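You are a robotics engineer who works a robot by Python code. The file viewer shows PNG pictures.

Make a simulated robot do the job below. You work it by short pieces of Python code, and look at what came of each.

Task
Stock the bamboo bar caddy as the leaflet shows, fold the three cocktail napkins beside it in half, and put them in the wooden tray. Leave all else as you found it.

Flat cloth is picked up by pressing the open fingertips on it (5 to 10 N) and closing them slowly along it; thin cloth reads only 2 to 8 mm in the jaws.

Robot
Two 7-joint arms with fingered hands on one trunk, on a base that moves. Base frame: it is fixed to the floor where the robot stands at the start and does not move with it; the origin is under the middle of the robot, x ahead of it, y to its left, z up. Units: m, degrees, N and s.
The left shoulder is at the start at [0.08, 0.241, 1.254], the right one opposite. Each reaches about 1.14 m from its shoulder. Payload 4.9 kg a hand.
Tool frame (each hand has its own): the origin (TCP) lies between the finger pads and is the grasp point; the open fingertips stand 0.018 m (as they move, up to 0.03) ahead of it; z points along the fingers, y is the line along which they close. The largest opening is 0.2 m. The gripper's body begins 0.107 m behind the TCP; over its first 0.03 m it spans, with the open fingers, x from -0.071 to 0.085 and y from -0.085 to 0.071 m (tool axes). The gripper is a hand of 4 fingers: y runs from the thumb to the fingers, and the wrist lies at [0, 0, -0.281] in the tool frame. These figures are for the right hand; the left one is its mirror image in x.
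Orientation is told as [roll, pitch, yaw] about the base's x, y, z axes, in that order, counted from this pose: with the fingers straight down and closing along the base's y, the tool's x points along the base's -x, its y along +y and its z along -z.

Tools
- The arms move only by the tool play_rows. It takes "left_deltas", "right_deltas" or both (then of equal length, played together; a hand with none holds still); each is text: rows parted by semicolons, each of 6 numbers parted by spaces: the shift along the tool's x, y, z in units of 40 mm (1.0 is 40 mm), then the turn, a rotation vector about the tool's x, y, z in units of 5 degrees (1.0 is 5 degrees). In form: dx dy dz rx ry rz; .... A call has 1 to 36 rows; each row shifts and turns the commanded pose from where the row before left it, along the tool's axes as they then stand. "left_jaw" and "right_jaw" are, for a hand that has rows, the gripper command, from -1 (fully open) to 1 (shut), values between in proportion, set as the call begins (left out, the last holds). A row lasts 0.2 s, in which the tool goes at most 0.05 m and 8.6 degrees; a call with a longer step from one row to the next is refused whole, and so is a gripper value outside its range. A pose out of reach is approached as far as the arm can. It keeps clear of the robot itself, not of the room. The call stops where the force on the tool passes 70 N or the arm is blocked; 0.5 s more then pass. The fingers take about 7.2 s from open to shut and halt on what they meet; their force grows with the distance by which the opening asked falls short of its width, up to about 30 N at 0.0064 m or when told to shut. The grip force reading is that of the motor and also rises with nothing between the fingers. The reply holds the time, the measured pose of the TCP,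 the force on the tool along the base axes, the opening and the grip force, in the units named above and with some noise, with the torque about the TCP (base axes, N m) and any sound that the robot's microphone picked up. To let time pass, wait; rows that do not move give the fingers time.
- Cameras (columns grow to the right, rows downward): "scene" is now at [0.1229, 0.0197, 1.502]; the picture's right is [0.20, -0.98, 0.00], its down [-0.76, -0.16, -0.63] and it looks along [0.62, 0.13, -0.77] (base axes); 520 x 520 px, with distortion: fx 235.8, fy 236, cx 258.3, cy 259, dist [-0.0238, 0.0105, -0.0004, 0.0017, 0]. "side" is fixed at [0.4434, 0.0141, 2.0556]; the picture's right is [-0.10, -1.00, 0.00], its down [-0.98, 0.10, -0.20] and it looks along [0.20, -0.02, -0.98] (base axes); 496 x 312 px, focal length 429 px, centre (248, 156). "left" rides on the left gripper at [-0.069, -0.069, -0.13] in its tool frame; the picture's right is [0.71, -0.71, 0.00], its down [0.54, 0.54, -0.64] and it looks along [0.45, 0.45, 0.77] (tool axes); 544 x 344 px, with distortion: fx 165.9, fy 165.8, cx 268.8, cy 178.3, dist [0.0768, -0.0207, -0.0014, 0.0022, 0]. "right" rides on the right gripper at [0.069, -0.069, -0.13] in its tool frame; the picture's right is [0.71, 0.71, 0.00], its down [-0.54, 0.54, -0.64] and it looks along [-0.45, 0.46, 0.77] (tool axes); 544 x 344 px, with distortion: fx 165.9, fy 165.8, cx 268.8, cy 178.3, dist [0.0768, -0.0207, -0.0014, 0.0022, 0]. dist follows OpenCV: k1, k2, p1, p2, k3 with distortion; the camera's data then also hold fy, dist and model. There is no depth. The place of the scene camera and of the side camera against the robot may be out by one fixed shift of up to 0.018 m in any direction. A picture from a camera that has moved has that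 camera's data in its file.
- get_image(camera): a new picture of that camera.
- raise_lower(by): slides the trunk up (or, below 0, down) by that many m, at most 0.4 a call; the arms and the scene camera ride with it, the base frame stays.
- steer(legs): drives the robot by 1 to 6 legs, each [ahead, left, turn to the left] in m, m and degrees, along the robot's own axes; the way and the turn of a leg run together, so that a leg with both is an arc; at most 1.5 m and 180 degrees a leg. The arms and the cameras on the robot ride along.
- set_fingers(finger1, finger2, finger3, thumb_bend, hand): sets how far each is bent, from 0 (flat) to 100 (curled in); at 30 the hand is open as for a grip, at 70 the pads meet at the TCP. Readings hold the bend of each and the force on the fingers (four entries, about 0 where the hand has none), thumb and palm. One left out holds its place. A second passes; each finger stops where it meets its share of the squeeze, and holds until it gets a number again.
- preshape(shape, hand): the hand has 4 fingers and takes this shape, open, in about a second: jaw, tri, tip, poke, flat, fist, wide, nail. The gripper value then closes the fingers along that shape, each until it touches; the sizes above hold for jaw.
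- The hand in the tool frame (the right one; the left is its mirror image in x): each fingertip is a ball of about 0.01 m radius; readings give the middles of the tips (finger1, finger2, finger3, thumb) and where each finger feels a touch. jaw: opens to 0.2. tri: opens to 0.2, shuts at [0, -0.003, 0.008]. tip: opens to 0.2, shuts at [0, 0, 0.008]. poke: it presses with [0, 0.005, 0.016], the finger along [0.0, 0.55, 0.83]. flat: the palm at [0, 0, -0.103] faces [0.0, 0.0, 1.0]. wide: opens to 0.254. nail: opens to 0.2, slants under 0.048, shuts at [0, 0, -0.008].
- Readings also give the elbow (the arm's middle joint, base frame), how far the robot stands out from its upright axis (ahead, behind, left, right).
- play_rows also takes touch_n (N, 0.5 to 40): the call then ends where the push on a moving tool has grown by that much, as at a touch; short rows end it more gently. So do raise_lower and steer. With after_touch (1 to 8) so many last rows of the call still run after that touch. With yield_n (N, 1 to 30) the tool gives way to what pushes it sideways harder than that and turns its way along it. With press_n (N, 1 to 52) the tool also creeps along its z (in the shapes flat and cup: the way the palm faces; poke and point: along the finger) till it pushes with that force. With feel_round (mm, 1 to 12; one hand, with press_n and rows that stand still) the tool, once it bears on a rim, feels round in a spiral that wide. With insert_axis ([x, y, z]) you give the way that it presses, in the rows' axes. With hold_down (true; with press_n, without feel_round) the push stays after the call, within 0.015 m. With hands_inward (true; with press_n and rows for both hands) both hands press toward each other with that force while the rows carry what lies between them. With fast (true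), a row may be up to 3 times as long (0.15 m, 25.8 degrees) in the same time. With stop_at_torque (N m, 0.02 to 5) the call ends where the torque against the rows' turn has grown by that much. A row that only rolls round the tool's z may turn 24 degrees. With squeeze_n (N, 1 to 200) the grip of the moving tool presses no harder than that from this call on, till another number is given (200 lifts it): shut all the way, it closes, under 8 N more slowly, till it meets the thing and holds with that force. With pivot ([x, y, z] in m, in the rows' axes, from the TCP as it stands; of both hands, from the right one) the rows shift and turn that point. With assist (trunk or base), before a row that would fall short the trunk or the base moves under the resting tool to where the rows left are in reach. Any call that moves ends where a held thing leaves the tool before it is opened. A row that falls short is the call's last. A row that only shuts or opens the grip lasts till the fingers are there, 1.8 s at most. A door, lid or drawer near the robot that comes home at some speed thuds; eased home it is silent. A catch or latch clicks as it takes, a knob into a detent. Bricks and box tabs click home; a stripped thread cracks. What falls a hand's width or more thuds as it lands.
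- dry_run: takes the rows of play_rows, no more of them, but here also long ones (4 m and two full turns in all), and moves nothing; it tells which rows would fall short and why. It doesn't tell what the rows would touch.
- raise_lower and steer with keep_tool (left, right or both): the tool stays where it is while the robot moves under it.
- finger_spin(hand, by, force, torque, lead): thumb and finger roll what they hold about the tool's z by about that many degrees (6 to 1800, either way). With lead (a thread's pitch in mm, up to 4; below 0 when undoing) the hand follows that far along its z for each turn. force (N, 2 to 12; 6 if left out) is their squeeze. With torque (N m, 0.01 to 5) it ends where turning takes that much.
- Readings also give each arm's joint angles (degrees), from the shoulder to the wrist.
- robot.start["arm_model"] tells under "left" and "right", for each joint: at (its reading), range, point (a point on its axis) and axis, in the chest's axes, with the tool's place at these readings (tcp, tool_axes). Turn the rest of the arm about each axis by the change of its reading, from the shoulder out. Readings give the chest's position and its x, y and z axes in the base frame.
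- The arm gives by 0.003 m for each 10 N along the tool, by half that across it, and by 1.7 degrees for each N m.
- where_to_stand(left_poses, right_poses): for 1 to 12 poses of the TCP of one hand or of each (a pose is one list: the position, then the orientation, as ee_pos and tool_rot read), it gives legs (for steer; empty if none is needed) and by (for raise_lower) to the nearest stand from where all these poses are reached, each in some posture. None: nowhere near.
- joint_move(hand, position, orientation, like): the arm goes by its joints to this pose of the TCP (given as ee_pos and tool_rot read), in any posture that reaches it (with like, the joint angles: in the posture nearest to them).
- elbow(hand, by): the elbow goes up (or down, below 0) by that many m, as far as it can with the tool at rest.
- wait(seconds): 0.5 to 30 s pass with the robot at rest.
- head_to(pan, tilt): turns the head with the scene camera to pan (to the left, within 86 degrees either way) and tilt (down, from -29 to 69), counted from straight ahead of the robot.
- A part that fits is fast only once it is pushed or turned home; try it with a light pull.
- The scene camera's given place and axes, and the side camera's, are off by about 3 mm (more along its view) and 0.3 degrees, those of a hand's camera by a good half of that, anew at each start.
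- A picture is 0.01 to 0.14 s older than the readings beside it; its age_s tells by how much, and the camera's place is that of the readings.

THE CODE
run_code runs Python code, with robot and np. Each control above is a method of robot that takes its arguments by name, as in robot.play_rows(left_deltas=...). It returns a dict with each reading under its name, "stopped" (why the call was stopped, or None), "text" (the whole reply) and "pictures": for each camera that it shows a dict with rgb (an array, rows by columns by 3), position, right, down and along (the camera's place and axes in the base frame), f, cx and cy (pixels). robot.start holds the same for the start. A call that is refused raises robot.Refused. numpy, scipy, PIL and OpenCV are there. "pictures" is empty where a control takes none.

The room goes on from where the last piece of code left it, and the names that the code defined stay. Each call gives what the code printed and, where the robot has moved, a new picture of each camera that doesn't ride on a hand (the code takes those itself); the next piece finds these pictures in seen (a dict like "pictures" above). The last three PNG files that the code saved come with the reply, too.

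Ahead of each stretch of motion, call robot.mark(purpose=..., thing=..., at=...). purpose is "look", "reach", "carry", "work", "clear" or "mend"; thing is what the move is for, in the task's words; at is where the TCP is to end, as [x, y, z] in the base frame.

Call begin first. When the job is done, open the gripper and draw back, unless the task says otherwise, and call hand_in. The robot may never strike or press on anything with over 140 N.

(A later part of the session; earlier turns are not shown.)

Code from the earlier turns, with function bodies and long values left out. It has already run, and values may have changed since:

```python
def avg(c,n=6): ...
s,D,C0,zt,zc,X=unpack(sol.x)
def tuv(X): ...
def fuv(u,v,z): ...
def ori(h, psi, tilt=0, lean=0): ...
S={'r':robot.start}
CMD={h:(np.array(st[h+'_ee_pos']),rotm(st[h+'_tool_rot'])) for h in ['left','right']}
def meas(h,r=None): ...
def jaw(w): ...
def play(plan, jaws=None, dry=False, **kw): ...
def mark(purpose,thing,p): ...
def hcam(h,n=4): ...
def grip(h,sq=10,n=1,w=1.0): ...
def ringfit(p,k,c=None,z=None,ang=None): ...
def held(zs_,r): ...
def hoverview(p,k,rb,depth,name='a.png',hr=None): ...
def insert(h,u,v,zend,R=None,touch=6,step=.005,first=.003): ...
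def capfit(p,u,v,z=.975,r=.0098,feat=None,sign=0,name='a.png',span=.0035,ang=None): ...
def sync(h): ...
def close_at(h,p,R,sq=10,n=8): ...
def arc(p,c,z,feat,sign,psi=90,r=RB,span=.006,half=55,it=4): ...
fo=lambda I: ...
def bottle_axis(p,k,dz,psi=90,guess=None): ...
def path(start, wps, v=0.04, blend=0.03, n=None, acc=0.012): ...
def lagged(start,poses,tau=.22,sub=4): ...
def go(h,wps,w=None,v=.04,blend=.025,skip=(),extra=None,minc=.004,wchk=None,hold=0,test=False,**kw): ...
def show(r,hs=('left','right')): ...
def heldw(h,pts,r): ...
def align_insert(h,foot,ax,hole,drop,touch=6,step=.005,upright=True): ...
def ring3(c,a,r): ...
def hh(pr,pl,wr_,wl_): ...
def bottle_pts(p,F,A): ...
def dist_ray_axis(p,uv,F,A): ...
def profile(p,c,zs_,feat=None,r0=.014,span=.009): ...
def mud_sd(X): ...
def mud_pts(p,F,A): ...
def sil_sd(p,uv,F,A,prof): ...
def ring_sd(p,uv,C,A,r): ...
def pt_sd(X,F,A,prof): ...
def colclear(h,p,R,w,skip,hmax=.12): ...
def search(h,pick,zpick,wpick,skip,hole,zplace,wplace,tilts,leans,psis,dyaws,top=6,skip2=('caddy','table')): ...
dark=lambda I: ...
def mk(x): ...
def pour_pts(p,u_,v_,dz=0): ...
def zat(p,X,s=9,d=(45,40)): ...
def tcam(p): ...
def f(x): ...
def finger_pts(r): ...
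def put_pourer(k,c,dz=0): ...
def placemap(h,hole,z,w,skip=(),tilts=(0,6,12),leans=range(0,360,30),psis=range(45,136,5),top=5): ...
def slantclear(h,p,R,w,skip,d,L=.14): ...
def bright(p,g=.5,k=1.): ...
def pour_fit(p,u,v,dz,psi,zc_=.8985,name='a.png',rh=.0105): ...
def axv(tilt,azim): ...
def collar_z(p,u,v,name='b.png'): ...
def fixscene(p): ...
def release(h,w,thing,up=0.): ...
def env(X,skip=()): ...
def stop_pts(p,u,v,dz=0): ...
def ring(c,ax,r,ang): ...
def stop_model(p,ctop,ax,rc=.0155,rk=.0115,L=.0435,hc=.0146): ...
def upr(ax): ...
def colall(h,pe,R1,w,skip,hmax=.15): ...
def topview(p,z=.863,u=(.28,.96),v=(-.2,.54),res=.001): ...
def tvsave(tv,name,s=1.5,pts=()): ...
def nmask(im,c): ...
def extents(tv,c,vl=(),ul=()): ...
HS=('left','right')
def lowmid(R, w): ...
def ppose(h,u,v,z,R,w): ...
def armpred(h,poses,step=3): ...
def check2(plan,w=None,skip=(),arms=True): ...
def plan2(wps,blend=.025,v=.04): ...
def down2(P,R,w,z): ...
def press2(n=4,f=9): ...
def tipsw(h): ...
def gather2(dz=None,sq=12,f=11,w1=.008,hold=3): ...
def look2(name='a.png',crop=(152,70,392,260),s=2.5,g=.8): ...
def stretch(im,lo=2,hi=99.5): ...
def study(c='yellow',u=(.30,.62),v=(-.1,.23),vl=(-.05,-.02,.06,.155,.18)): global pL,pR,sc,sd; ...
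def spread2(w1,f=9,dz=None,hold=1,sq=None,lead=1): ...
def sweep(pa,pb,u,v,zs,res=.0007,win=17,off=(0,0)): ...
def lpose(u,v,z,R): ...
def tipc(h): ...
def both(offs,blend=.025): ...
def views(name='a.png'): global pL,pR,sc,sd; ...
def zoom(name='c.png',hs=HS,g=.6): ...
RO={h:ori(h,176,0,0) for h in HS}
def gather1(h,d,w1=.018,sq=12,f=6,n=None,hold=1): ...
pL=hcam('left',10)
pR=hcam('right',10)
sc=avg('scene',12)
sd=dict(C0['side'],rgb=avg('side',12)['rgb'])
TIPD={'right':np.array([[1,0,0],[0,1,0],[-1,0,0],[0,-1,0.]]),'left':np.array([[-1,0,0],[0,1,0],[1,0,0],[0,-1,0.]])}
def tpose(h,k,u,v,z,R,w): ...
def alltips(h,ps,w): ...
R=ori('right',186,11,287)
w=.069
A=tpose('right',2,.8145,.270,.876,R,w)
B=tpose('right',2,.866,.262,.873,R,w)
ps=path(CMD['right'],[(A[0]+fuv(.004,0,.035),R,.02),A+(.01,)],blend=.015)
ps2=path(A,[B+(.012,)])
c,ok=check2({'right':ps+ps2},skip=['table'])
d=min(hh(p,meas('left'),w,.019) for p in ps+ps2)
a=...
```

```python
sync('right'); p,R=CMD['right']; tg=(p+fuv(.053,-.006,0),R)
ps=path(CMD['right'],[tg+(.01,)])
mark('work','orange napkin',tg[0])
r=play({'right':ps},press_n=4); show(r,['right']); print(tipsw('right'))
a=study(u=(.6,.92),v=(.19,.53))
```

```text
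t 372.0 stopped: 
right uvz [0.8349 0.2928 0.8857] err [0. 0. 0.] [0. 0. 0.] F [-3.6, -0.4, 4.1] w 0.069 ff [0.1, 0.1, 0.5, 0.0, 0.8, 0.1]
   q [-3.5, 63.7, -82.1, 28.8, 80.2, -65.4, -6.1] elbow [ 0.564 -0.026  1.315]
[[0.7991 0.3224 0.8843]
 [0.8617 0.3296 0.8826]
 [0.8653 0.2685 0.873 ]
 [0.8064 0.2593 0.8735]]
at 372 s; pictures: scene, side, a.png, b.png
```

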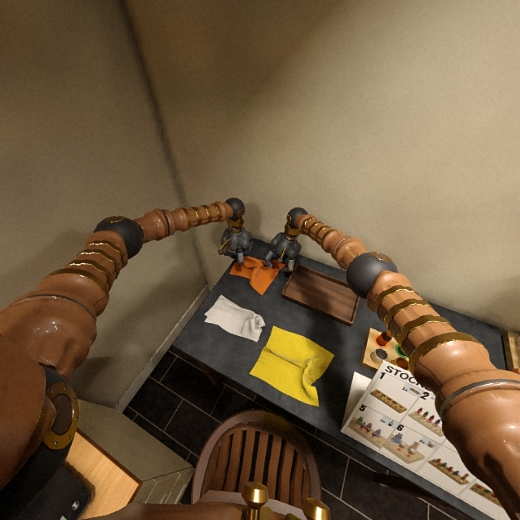

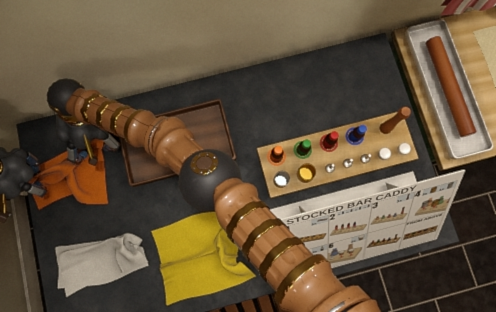

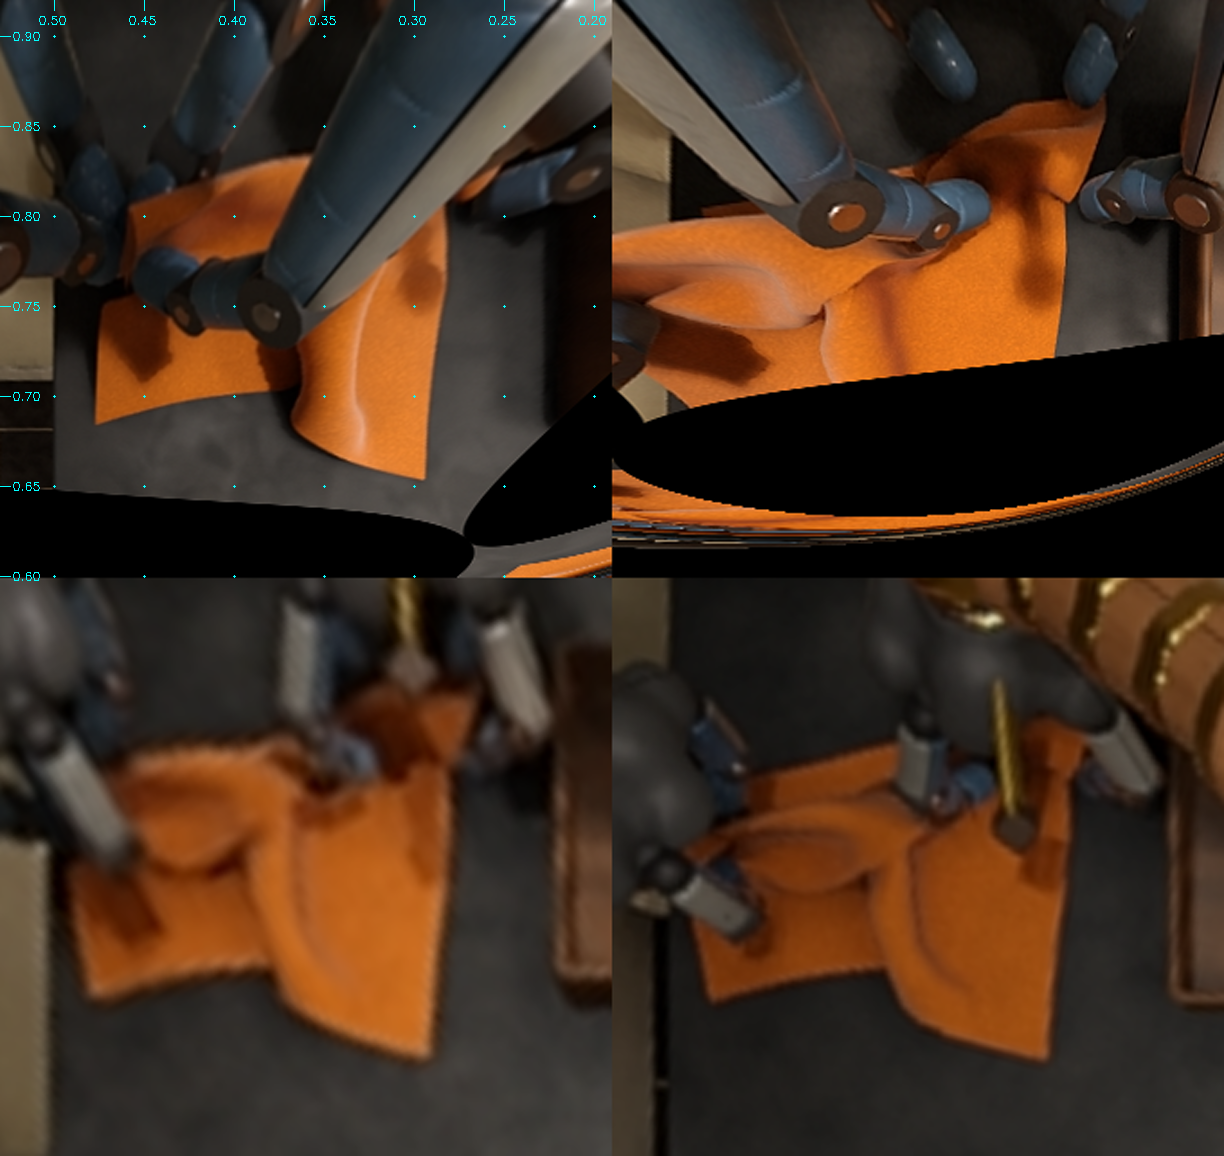

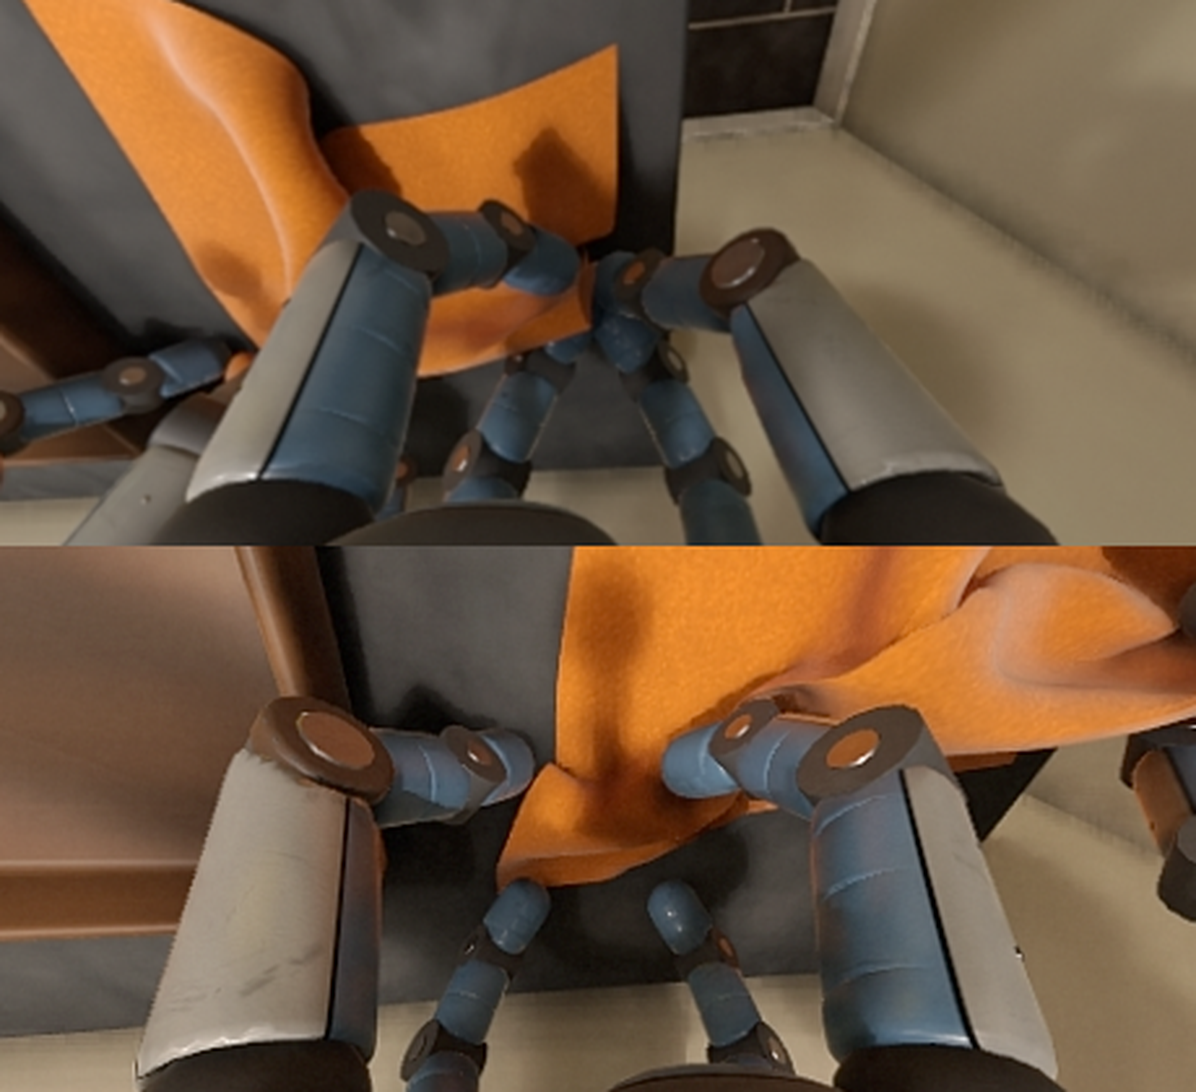

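```python
sync('right'); p,R=CMD['right']; w=.055
tg=lpose(.7755,.2785,.8765,RO['right']); print(alltips('right',tg,w))
ps=path(CMD['right'],[(p+fuv(0,0,.024),R,.012),(tg[0]+fuv(0,0,.028),RO['right'],.02),tg+(.01,)],blend=.014)
c,ok=check2({'right':ps},{'right':w},skip=['table']); d=min(hh(q,meas('left'),w,.019) for q in ps); print(d)
assert ok and c>.006 and d>.01
mark('reach','orange napkin',tg[0])
r=play({'right':ps},{'right':jaw(w)},squeeze_n=12); sync('right'); r=play({'right':[CMD['right']]*3},press_n=7); show(r,['right']); print(tipsw('right'))
sync('left'); p,R=CMD['left']; tg=(p+fuv(.025,.018,.055),R); ps=path(CMD['left'],[tg+(.014,)])
c,ok=check2({'left':ps},skip=['table']); assert ok
mark('work','orange napkin',tg[0])
r=play({'left':ps}); show(r); print(tipsw('right'))
a=study(u=(.6,.92),v=(.19,.53))
```

```text
[[0.7509 0.3068 0.8765]
 [0.8038 0.3031 0.8765]
 [0.8001 0.2502 0.8765]
 [0.7472 0.2539 0.8765]]
right 10 rows [('tray', 12), ('wall', 44), ('caddy', 365), ('orange', 396)] (array([  1.,  63., -90.,  48.,  70., -72.,  24.]), array([ 0.575, -0.056,  1.307]), [('tray', 16), ('wall', 44), ('card', 133)])
every row is in reach
0.047488973876593815
t 375.5 stopped: 
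right uvz [0.7745 0.277  0.8808] err [0. 0. 0.] [0. 0. 0.] F [0.5, -0.2, 1.4] w 0.0558 ff [0.1, 0.0, 0.0, 0.1, 0.0, 0.0]
   q [2.6, 62.9, -90.7, 50.2, 68.5, -72.2, 25.4] elbow [ 0.575 -0.067  1.304]
[[0.7506 0.3043 0.8728]
 [0.803  0.3004 0.8736]
 [0.7987 0.2486 0.8733]
 [0.7465 0.252  0.8729]]
left 5 rows [('wall', 101), ('tray', 203), ('lwall', 376), ('caddy', 560)] (array([ 31.,  73., -99.,  60.,  79., -74., -33.]), array([0.395, 0.553, 1.368]), [('wall', 101), ('tray', 203), ('lwall', 292)])
every row is in reach
t 376.9 stopped: 
left uvz [0.7847 0.4823 0.9655] err [-0.3 -0.6  0.2] [ 0. -0.  0.] F [-1.0, -1.4, -2.8] w 0.0188 ff [0.0, 0.0, 0.0, 0.0, 0.1, 0.0]
   q [32.2, 72.3, -97.8, 61.5, 77.4, -74.8, -32.0] elbow [0.388 0.557 1.367]
right uvz [0.7744 0.2768 0.8807] err [ 0.  -0.2 -0.1] [ 0.  -0.   0.1] F [0.3, -0.1, 2.2] w 0.0558 ff [0.1, 0.0, 0.1, 0.1, 0.0, 0.1]
   q [2.7, 62.9, -90.7, 50.3, 68.5, -72.2, 25.4] elbow [ 0.575 -0.067  1.304]
[[0.7506 0.3042 0.8727]
 [0.803  0.3001 0.8735]
 [0.7986 0.2484 0.8732]
 [0.7465 0.2519 0.8728]]
at 378 s; pictures: scene, side, a.png, b.png
```

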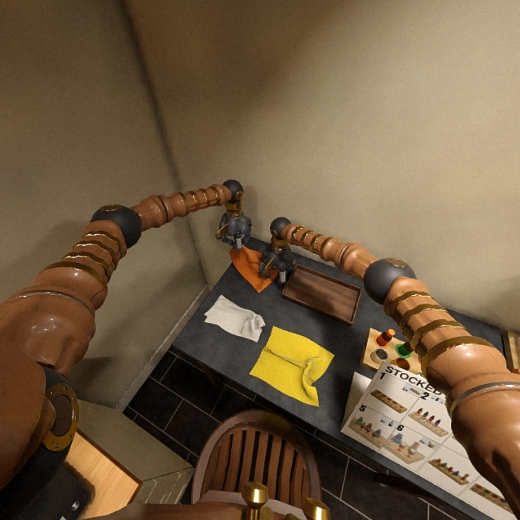

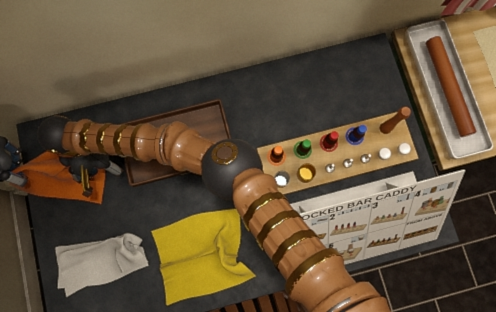

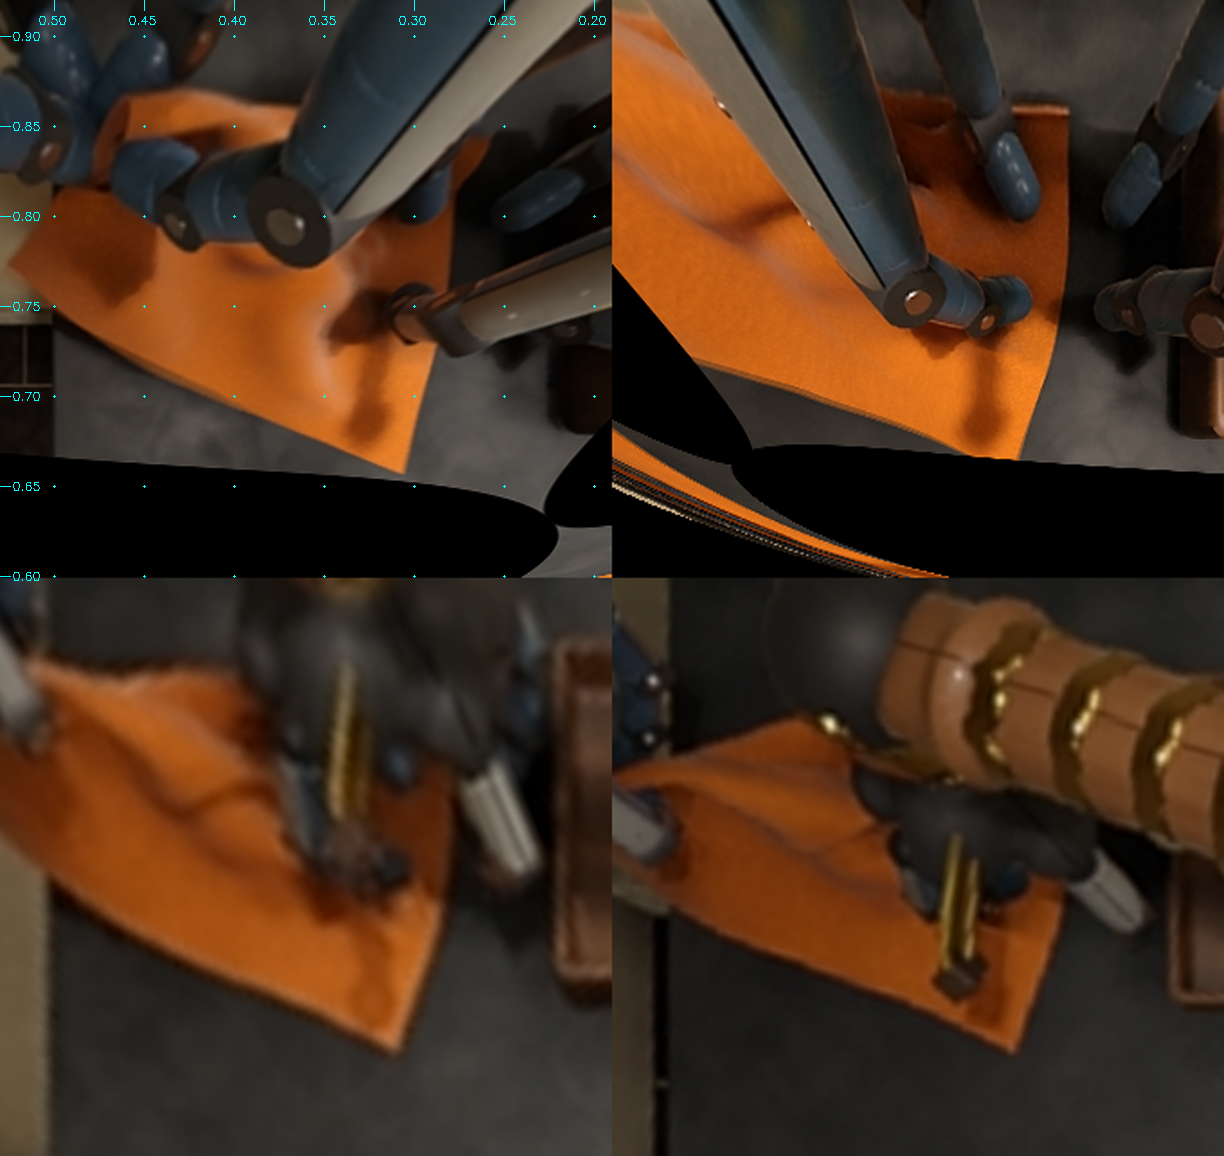

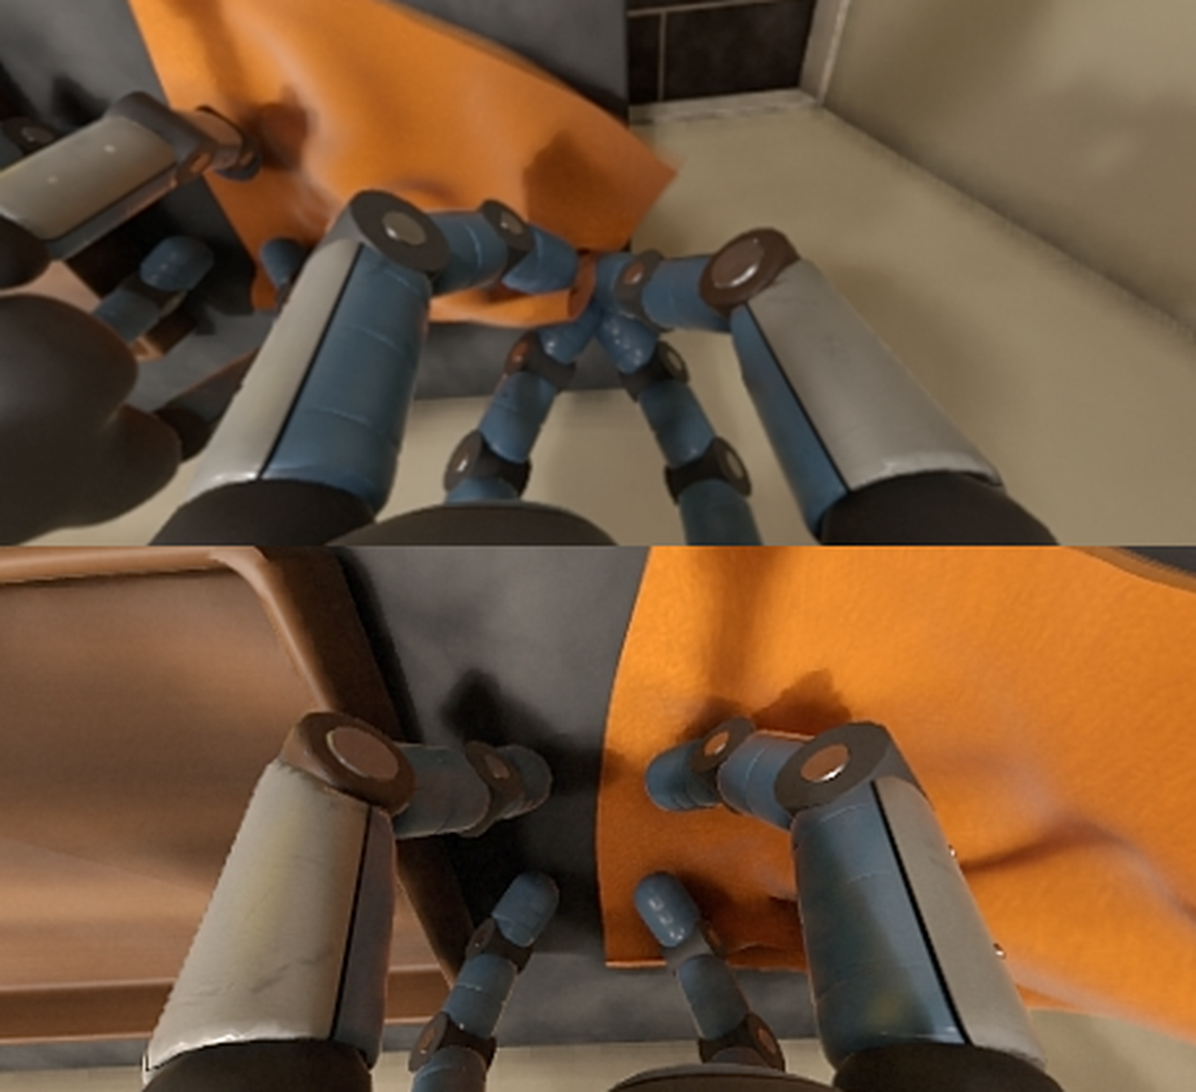

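```python
sync('left'); p,R=CMD['left']; tg=(p+fuv(0,.002,.022),R); ps=path(CMD['left'],[tg+(.01,)])
mark('work','orange napkin',tg[0])
r=play({'left':ps}); show(r); print(tipsw('left'),tipsw('right'))
a=study(u=(.6,.92),v=(.19,.53))
```

```text
t 378.8 stopped: 
left uvz [0.7848 0.485  0.9869] err [ 0.   0.7 -0.6] [ 0. -0.  0.] F [-0.3, -1.0, -2.1] w 0.0188 ff [0.1, 0.0, 0.1, 0.1, 0.0, 0.1]
   q [32.9, 74.1, -98.0, 63.3, 78.7, -75.8, -31.4] elbow [0.386 0.564 1.381]
right uvz [0.7745 0.2769 0.8807] err [ 0.  -0.1 -0.1] [ 0.  -0.   0.1] F [0.4, -0.1, 2.1] w 0.0558 ff [0.1, 0.1, 0.0, 0.0, 0.0, 0.1]
   q [2.6, 62.8, -90.7, 50.2, 68.5, -72.1, 25.4] elbow [ 0.575 -0.067  1.304]
[[0.7669 0.4701 0.9851]
 [0.7853 0.4788 0.9841]
 [0.7932 0.4922 0.9832]
 [0.7787 0.4929 0.9821]] [[0.7506 0.3043 0.8727]
 [0.803  0.3002 0.8735]
 [0.7986 0.2485 0.8732]
 [0.7465 0.252  0.8728]]
at 380 s; pictures: scene, side, a.png, b.png
```

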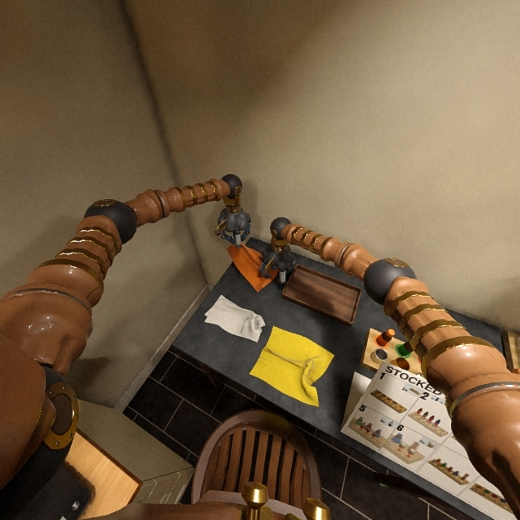

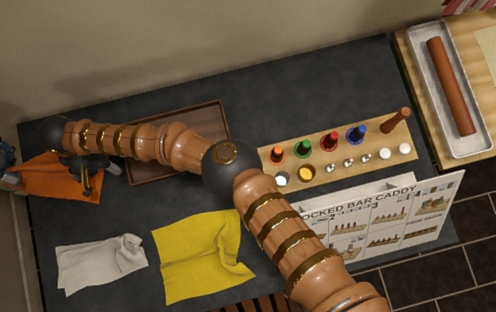

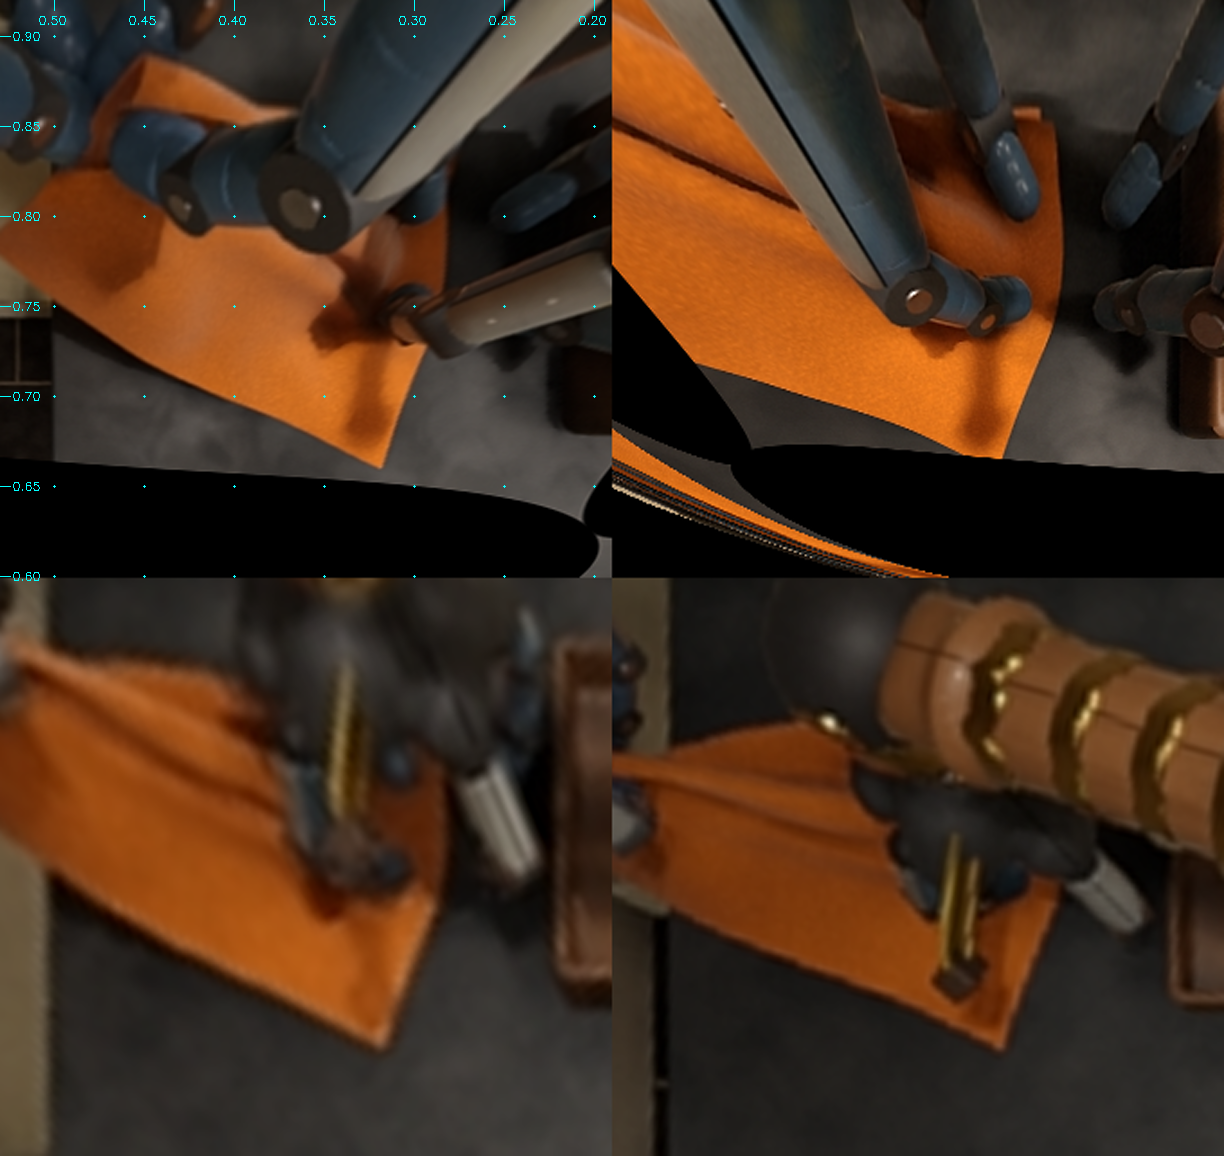

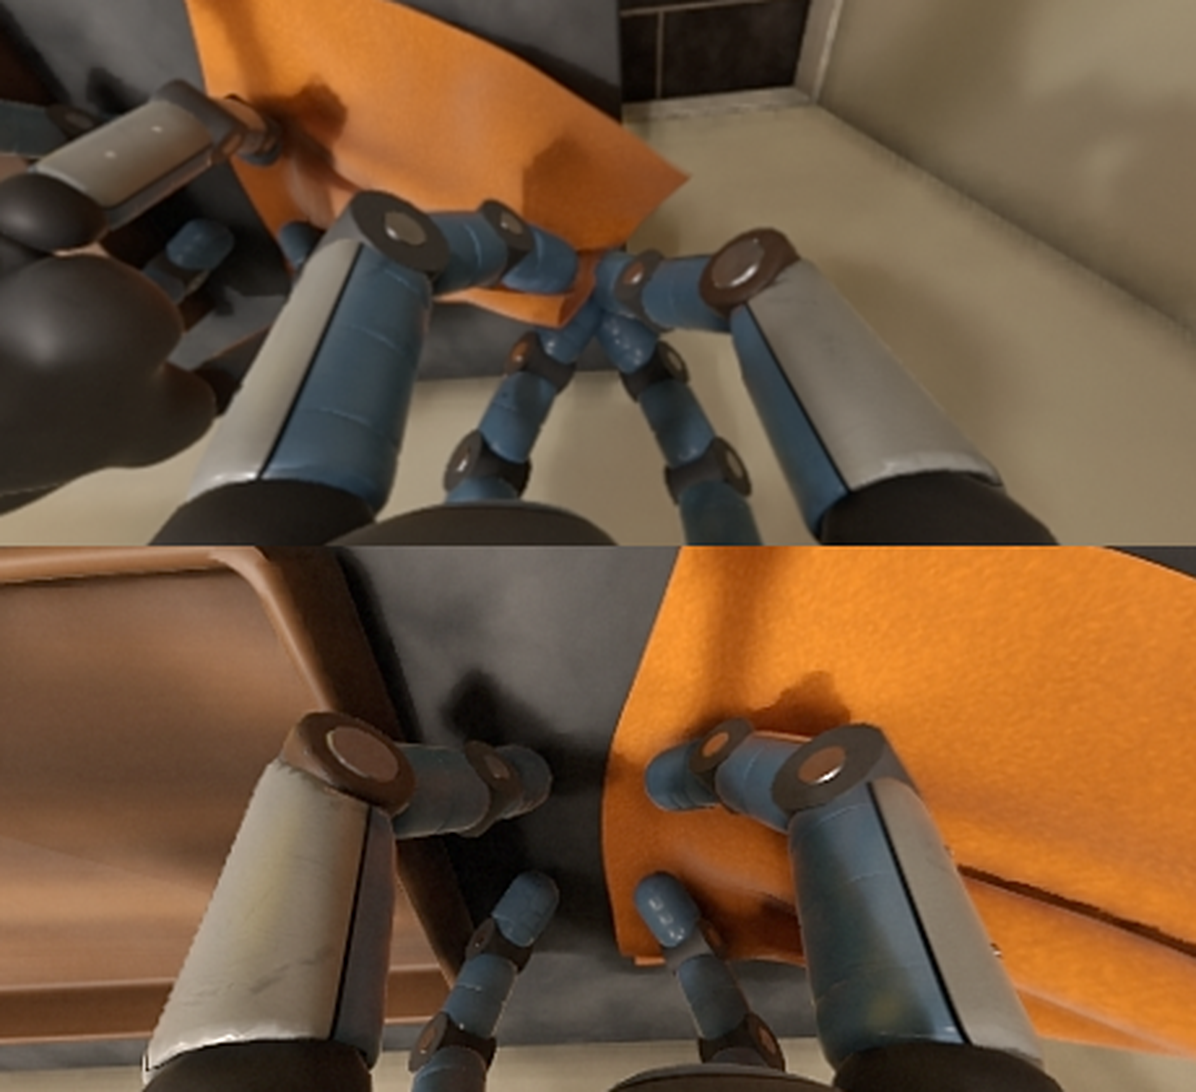

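```python
mark('reach','orange napkin',meas('right')[0]+fuv(0,-.01,0))
sync('right'); p,R=CMD['right']; CMD['right']=(p,R)
r=gather1('right',fuv(0,-.010,-.0015),w1=.018,f=6,hold=0); show(r,['right']); print(tipsw('right'))
sync('right'); r=play({'right':[CMD['right']]*4},{'right':1.},press_n=3,squeeze_n=12); show(r,['right']); print(tipsw('right'))
a=study(u=(.6,.92),v=(.19,.53))
```

```text
t 381.4 stopped: stopped in row 7 (right hand): the held thing left the tool; the commanded pose is now the
right uvz [0.7735 0.2683 0.8777] err [0. 0. 0.] [0. 0. 0.] F [1.5, 0.5, 1.3] w 0.0216 ff [0.0, 0.0, 0.0, 0.0, 0.0, 0.1]
   q [4.0, 62.4, -91.1, 51.8, 67.8, -72.3, 25.8] elbow [ 0.576 -0.076  1.301]
[[0.7664 0.2769 0.8746]
 [0.7815 0.2756 0.875 ]
 [0.7802 0.2601 0.8748]
 [0.7629 0.2597 0.8741]]
t 383.3 stopped: 
right uvz [0.774  0.269  0.8846] err [0. 0. 0.] [0. 0. 0.] F [2.3, 0.3, 1.3] w 0.0 ff [0.0, 0.0, 0.0, 0.0, 0.0, 0.0]
   q [4.5, 62.8, -90.9, 52.9, 67.7, -72.9, 26.2] elbow [ 0.578 -0.078  1.304]
[[0.7675 0.2752 0.8731]
 [0.7819 0.2751 0.8714]
 [0.78   0.2604 0.8715]
 [0.7658 0.2622 0.8728]]
at 385 s; pictures: scene, side, a.png, b.png
```

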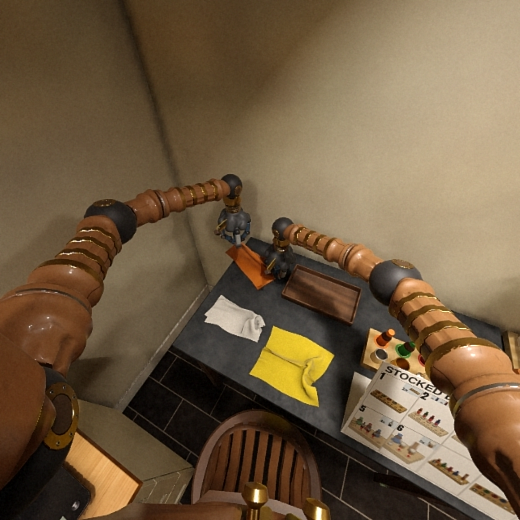

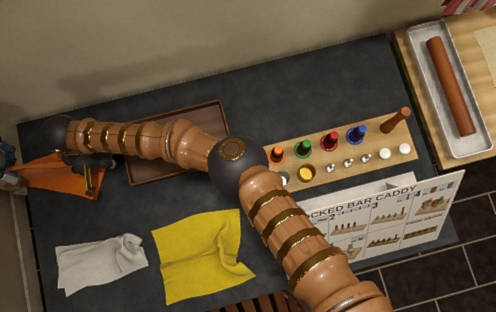

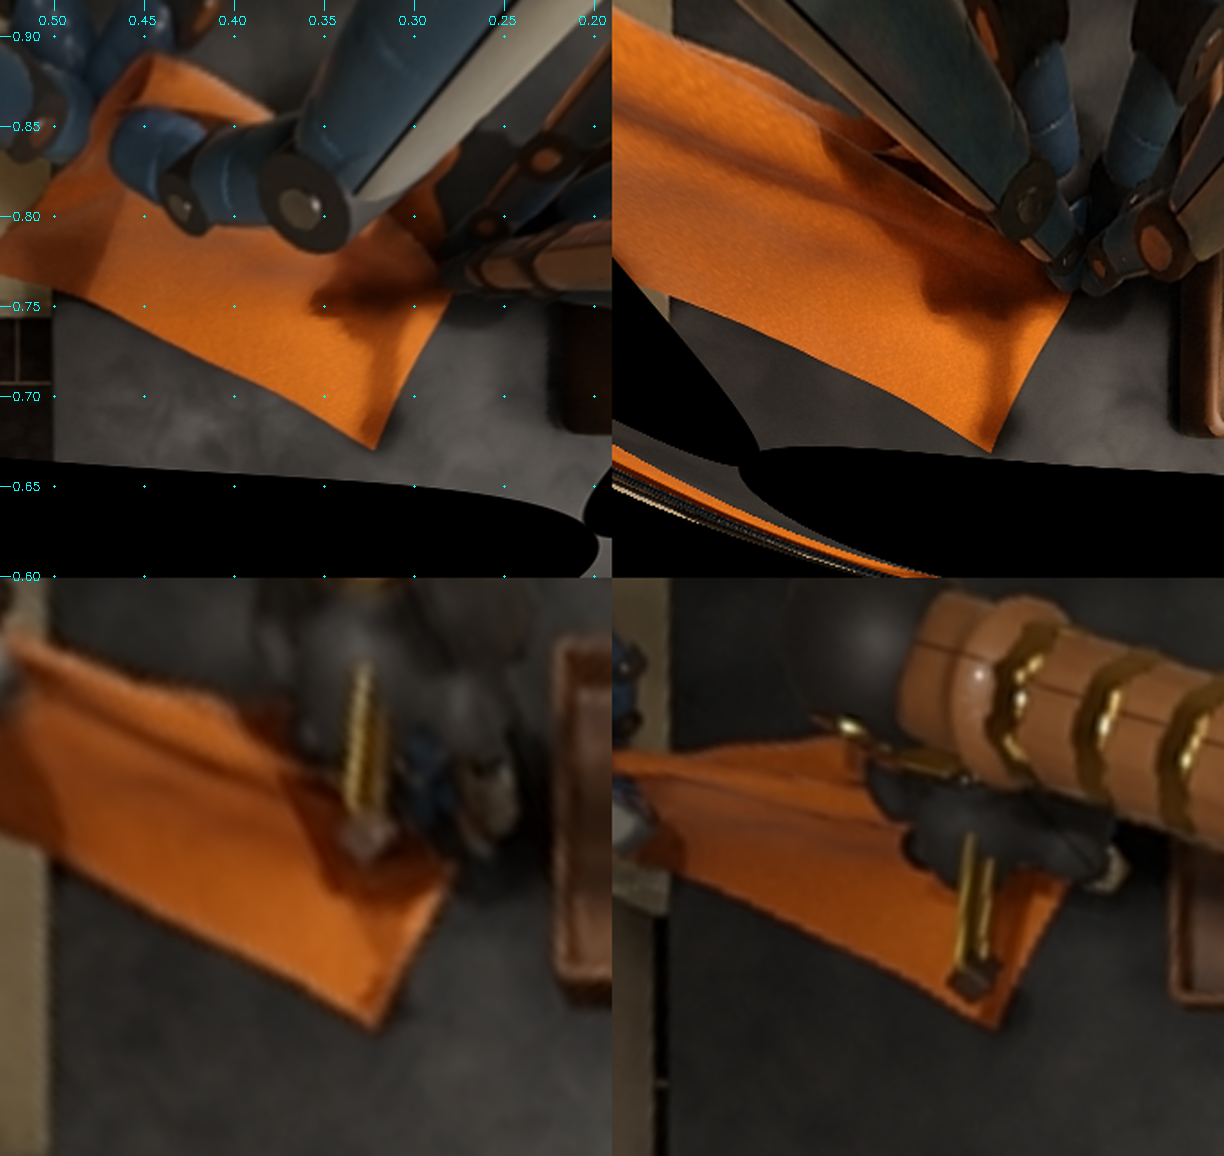

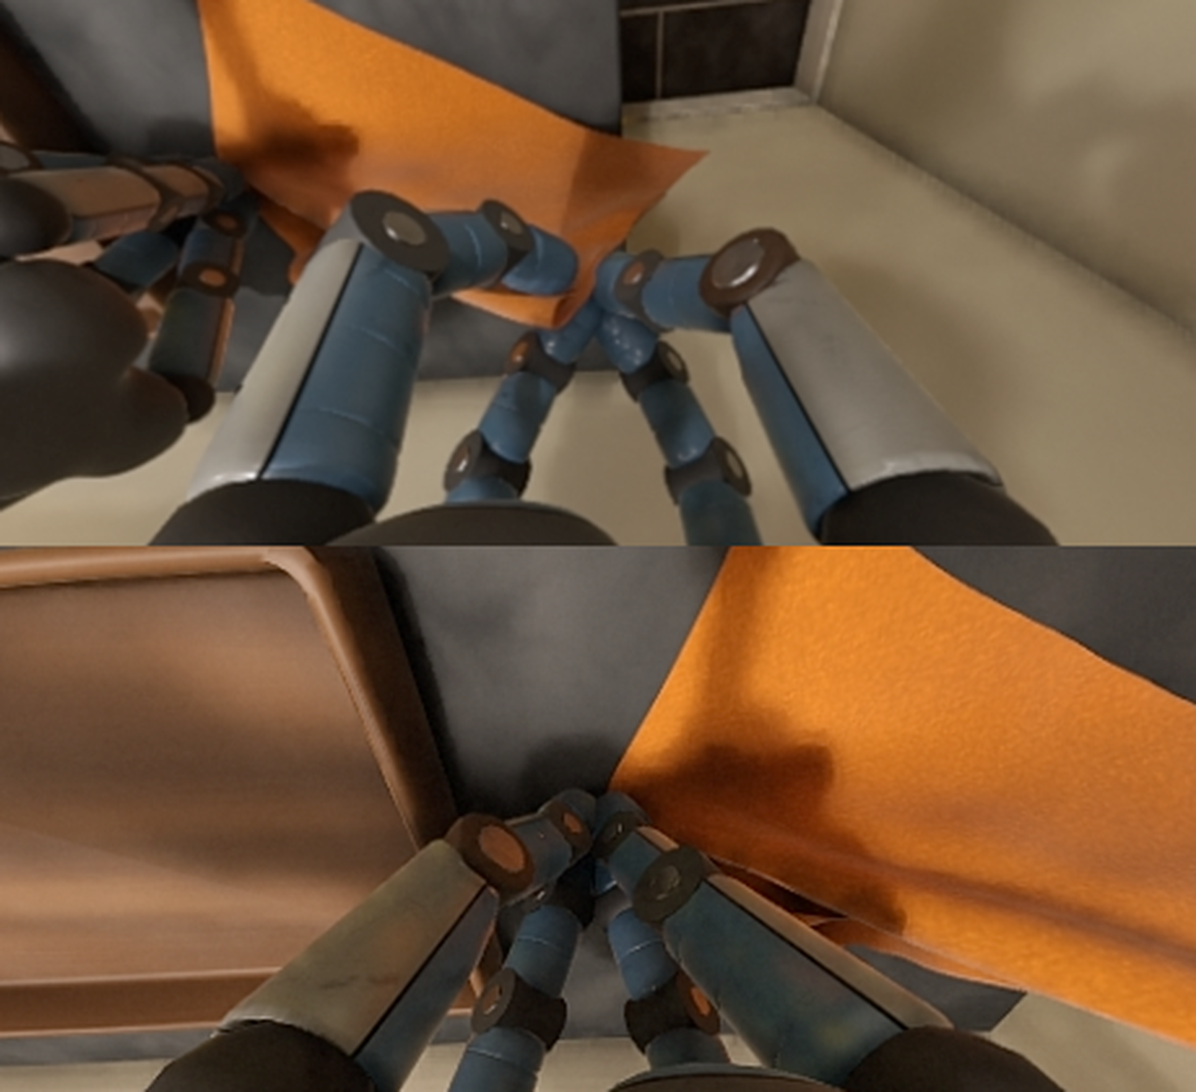

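```python
for h in HS: sync(h)
pl_,Rl=CMD['left']; w=.05
tg=lpose(.774,.287,.905,RO['right'])
PL=plan2({'left':[(pl_+fuv(0,-.008,-.014),Rl,.01)],'right':[(CMD['right'][0]+[0,0,.024],RO['right'],.01),tg+(.01,)]},blend=.01)
for h in HS: PL[h]+= [PL[h][-1]]*3
print(check2(PL,{'right':w},skip=['table']))
mark('mend','orange napkin',tg[0])
r=play(PL,{'right':jaw(w)}); show(r); print(tipsw('left'),tipsw('right'))
a=study(u=(.6,.92),v=(.19,.53))
```

```text
left 8 rows [('wall', 101), ('tray', 239), ('lwall', 374), ('caddy', 584)] (array([ 31.,  73., -98.,  61.,  78., -75., -32.]), array([0.395, 0.555, 1.371]), [('wall', 101), ('tray', 233), ('lwall', 285)])
right 8 rows [('tray', 19), ('wall', 112), ('caddy', 368), ('orange', 393)] (array([  2.,  65., -89.,  51.,  69., -75.,  26.]), array([ 0.583, -0.06 ,  1.317]), [('tray', 11), ('wall', 112), ('card', 130)])
hand-hand 62
every row is in reach
(0.019, True)
t 389.1 stopped: 
left uvz [0.7845 0.4765 0.9734] err [-0.3 -0.4  0.3] [ 0.1 -0.   0. ] F [-1.2, -0.8, -2.0] w 0.0188 ff [0.0, 0.0, 0.0, 0.1, 0.1, 0.0]
   q [32.3, 73.0, -98.2, 62.8, 77.9, -75.1, -30.9] elbow [0.388 0.558 1.373]
right uvz [0.7734 0.2865 0.9123] err [-0.5 -0.6 -0.7] [-0.1 -0.2  0.1] F [0.3, -0.5, 0.8] w 0.05 ff [0.0, 0.0, 0.0, 0.0, 0.0, 0.1]
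   q [3.1, 64.3, -89.1, 53.2, 68.0, -75.3, 27.1] elbow [ 0.581 -0.069  1.315]
[[0.7666 0.4616 0.9716]
 [0.7849 0.4703 0.9706]
 [0.7929 0.4838 0.9697]
 [0.7783 0.4844 0.9686]] [[0.7509 0.3124 0.9045]
 [0.8005 0.3089 0.9036]
 [0.7961 0.2611 0.9045]
 [0.7484 0.2644 0.9038]]
at 389 s; pictures: scene, side, a.png, b.png
```

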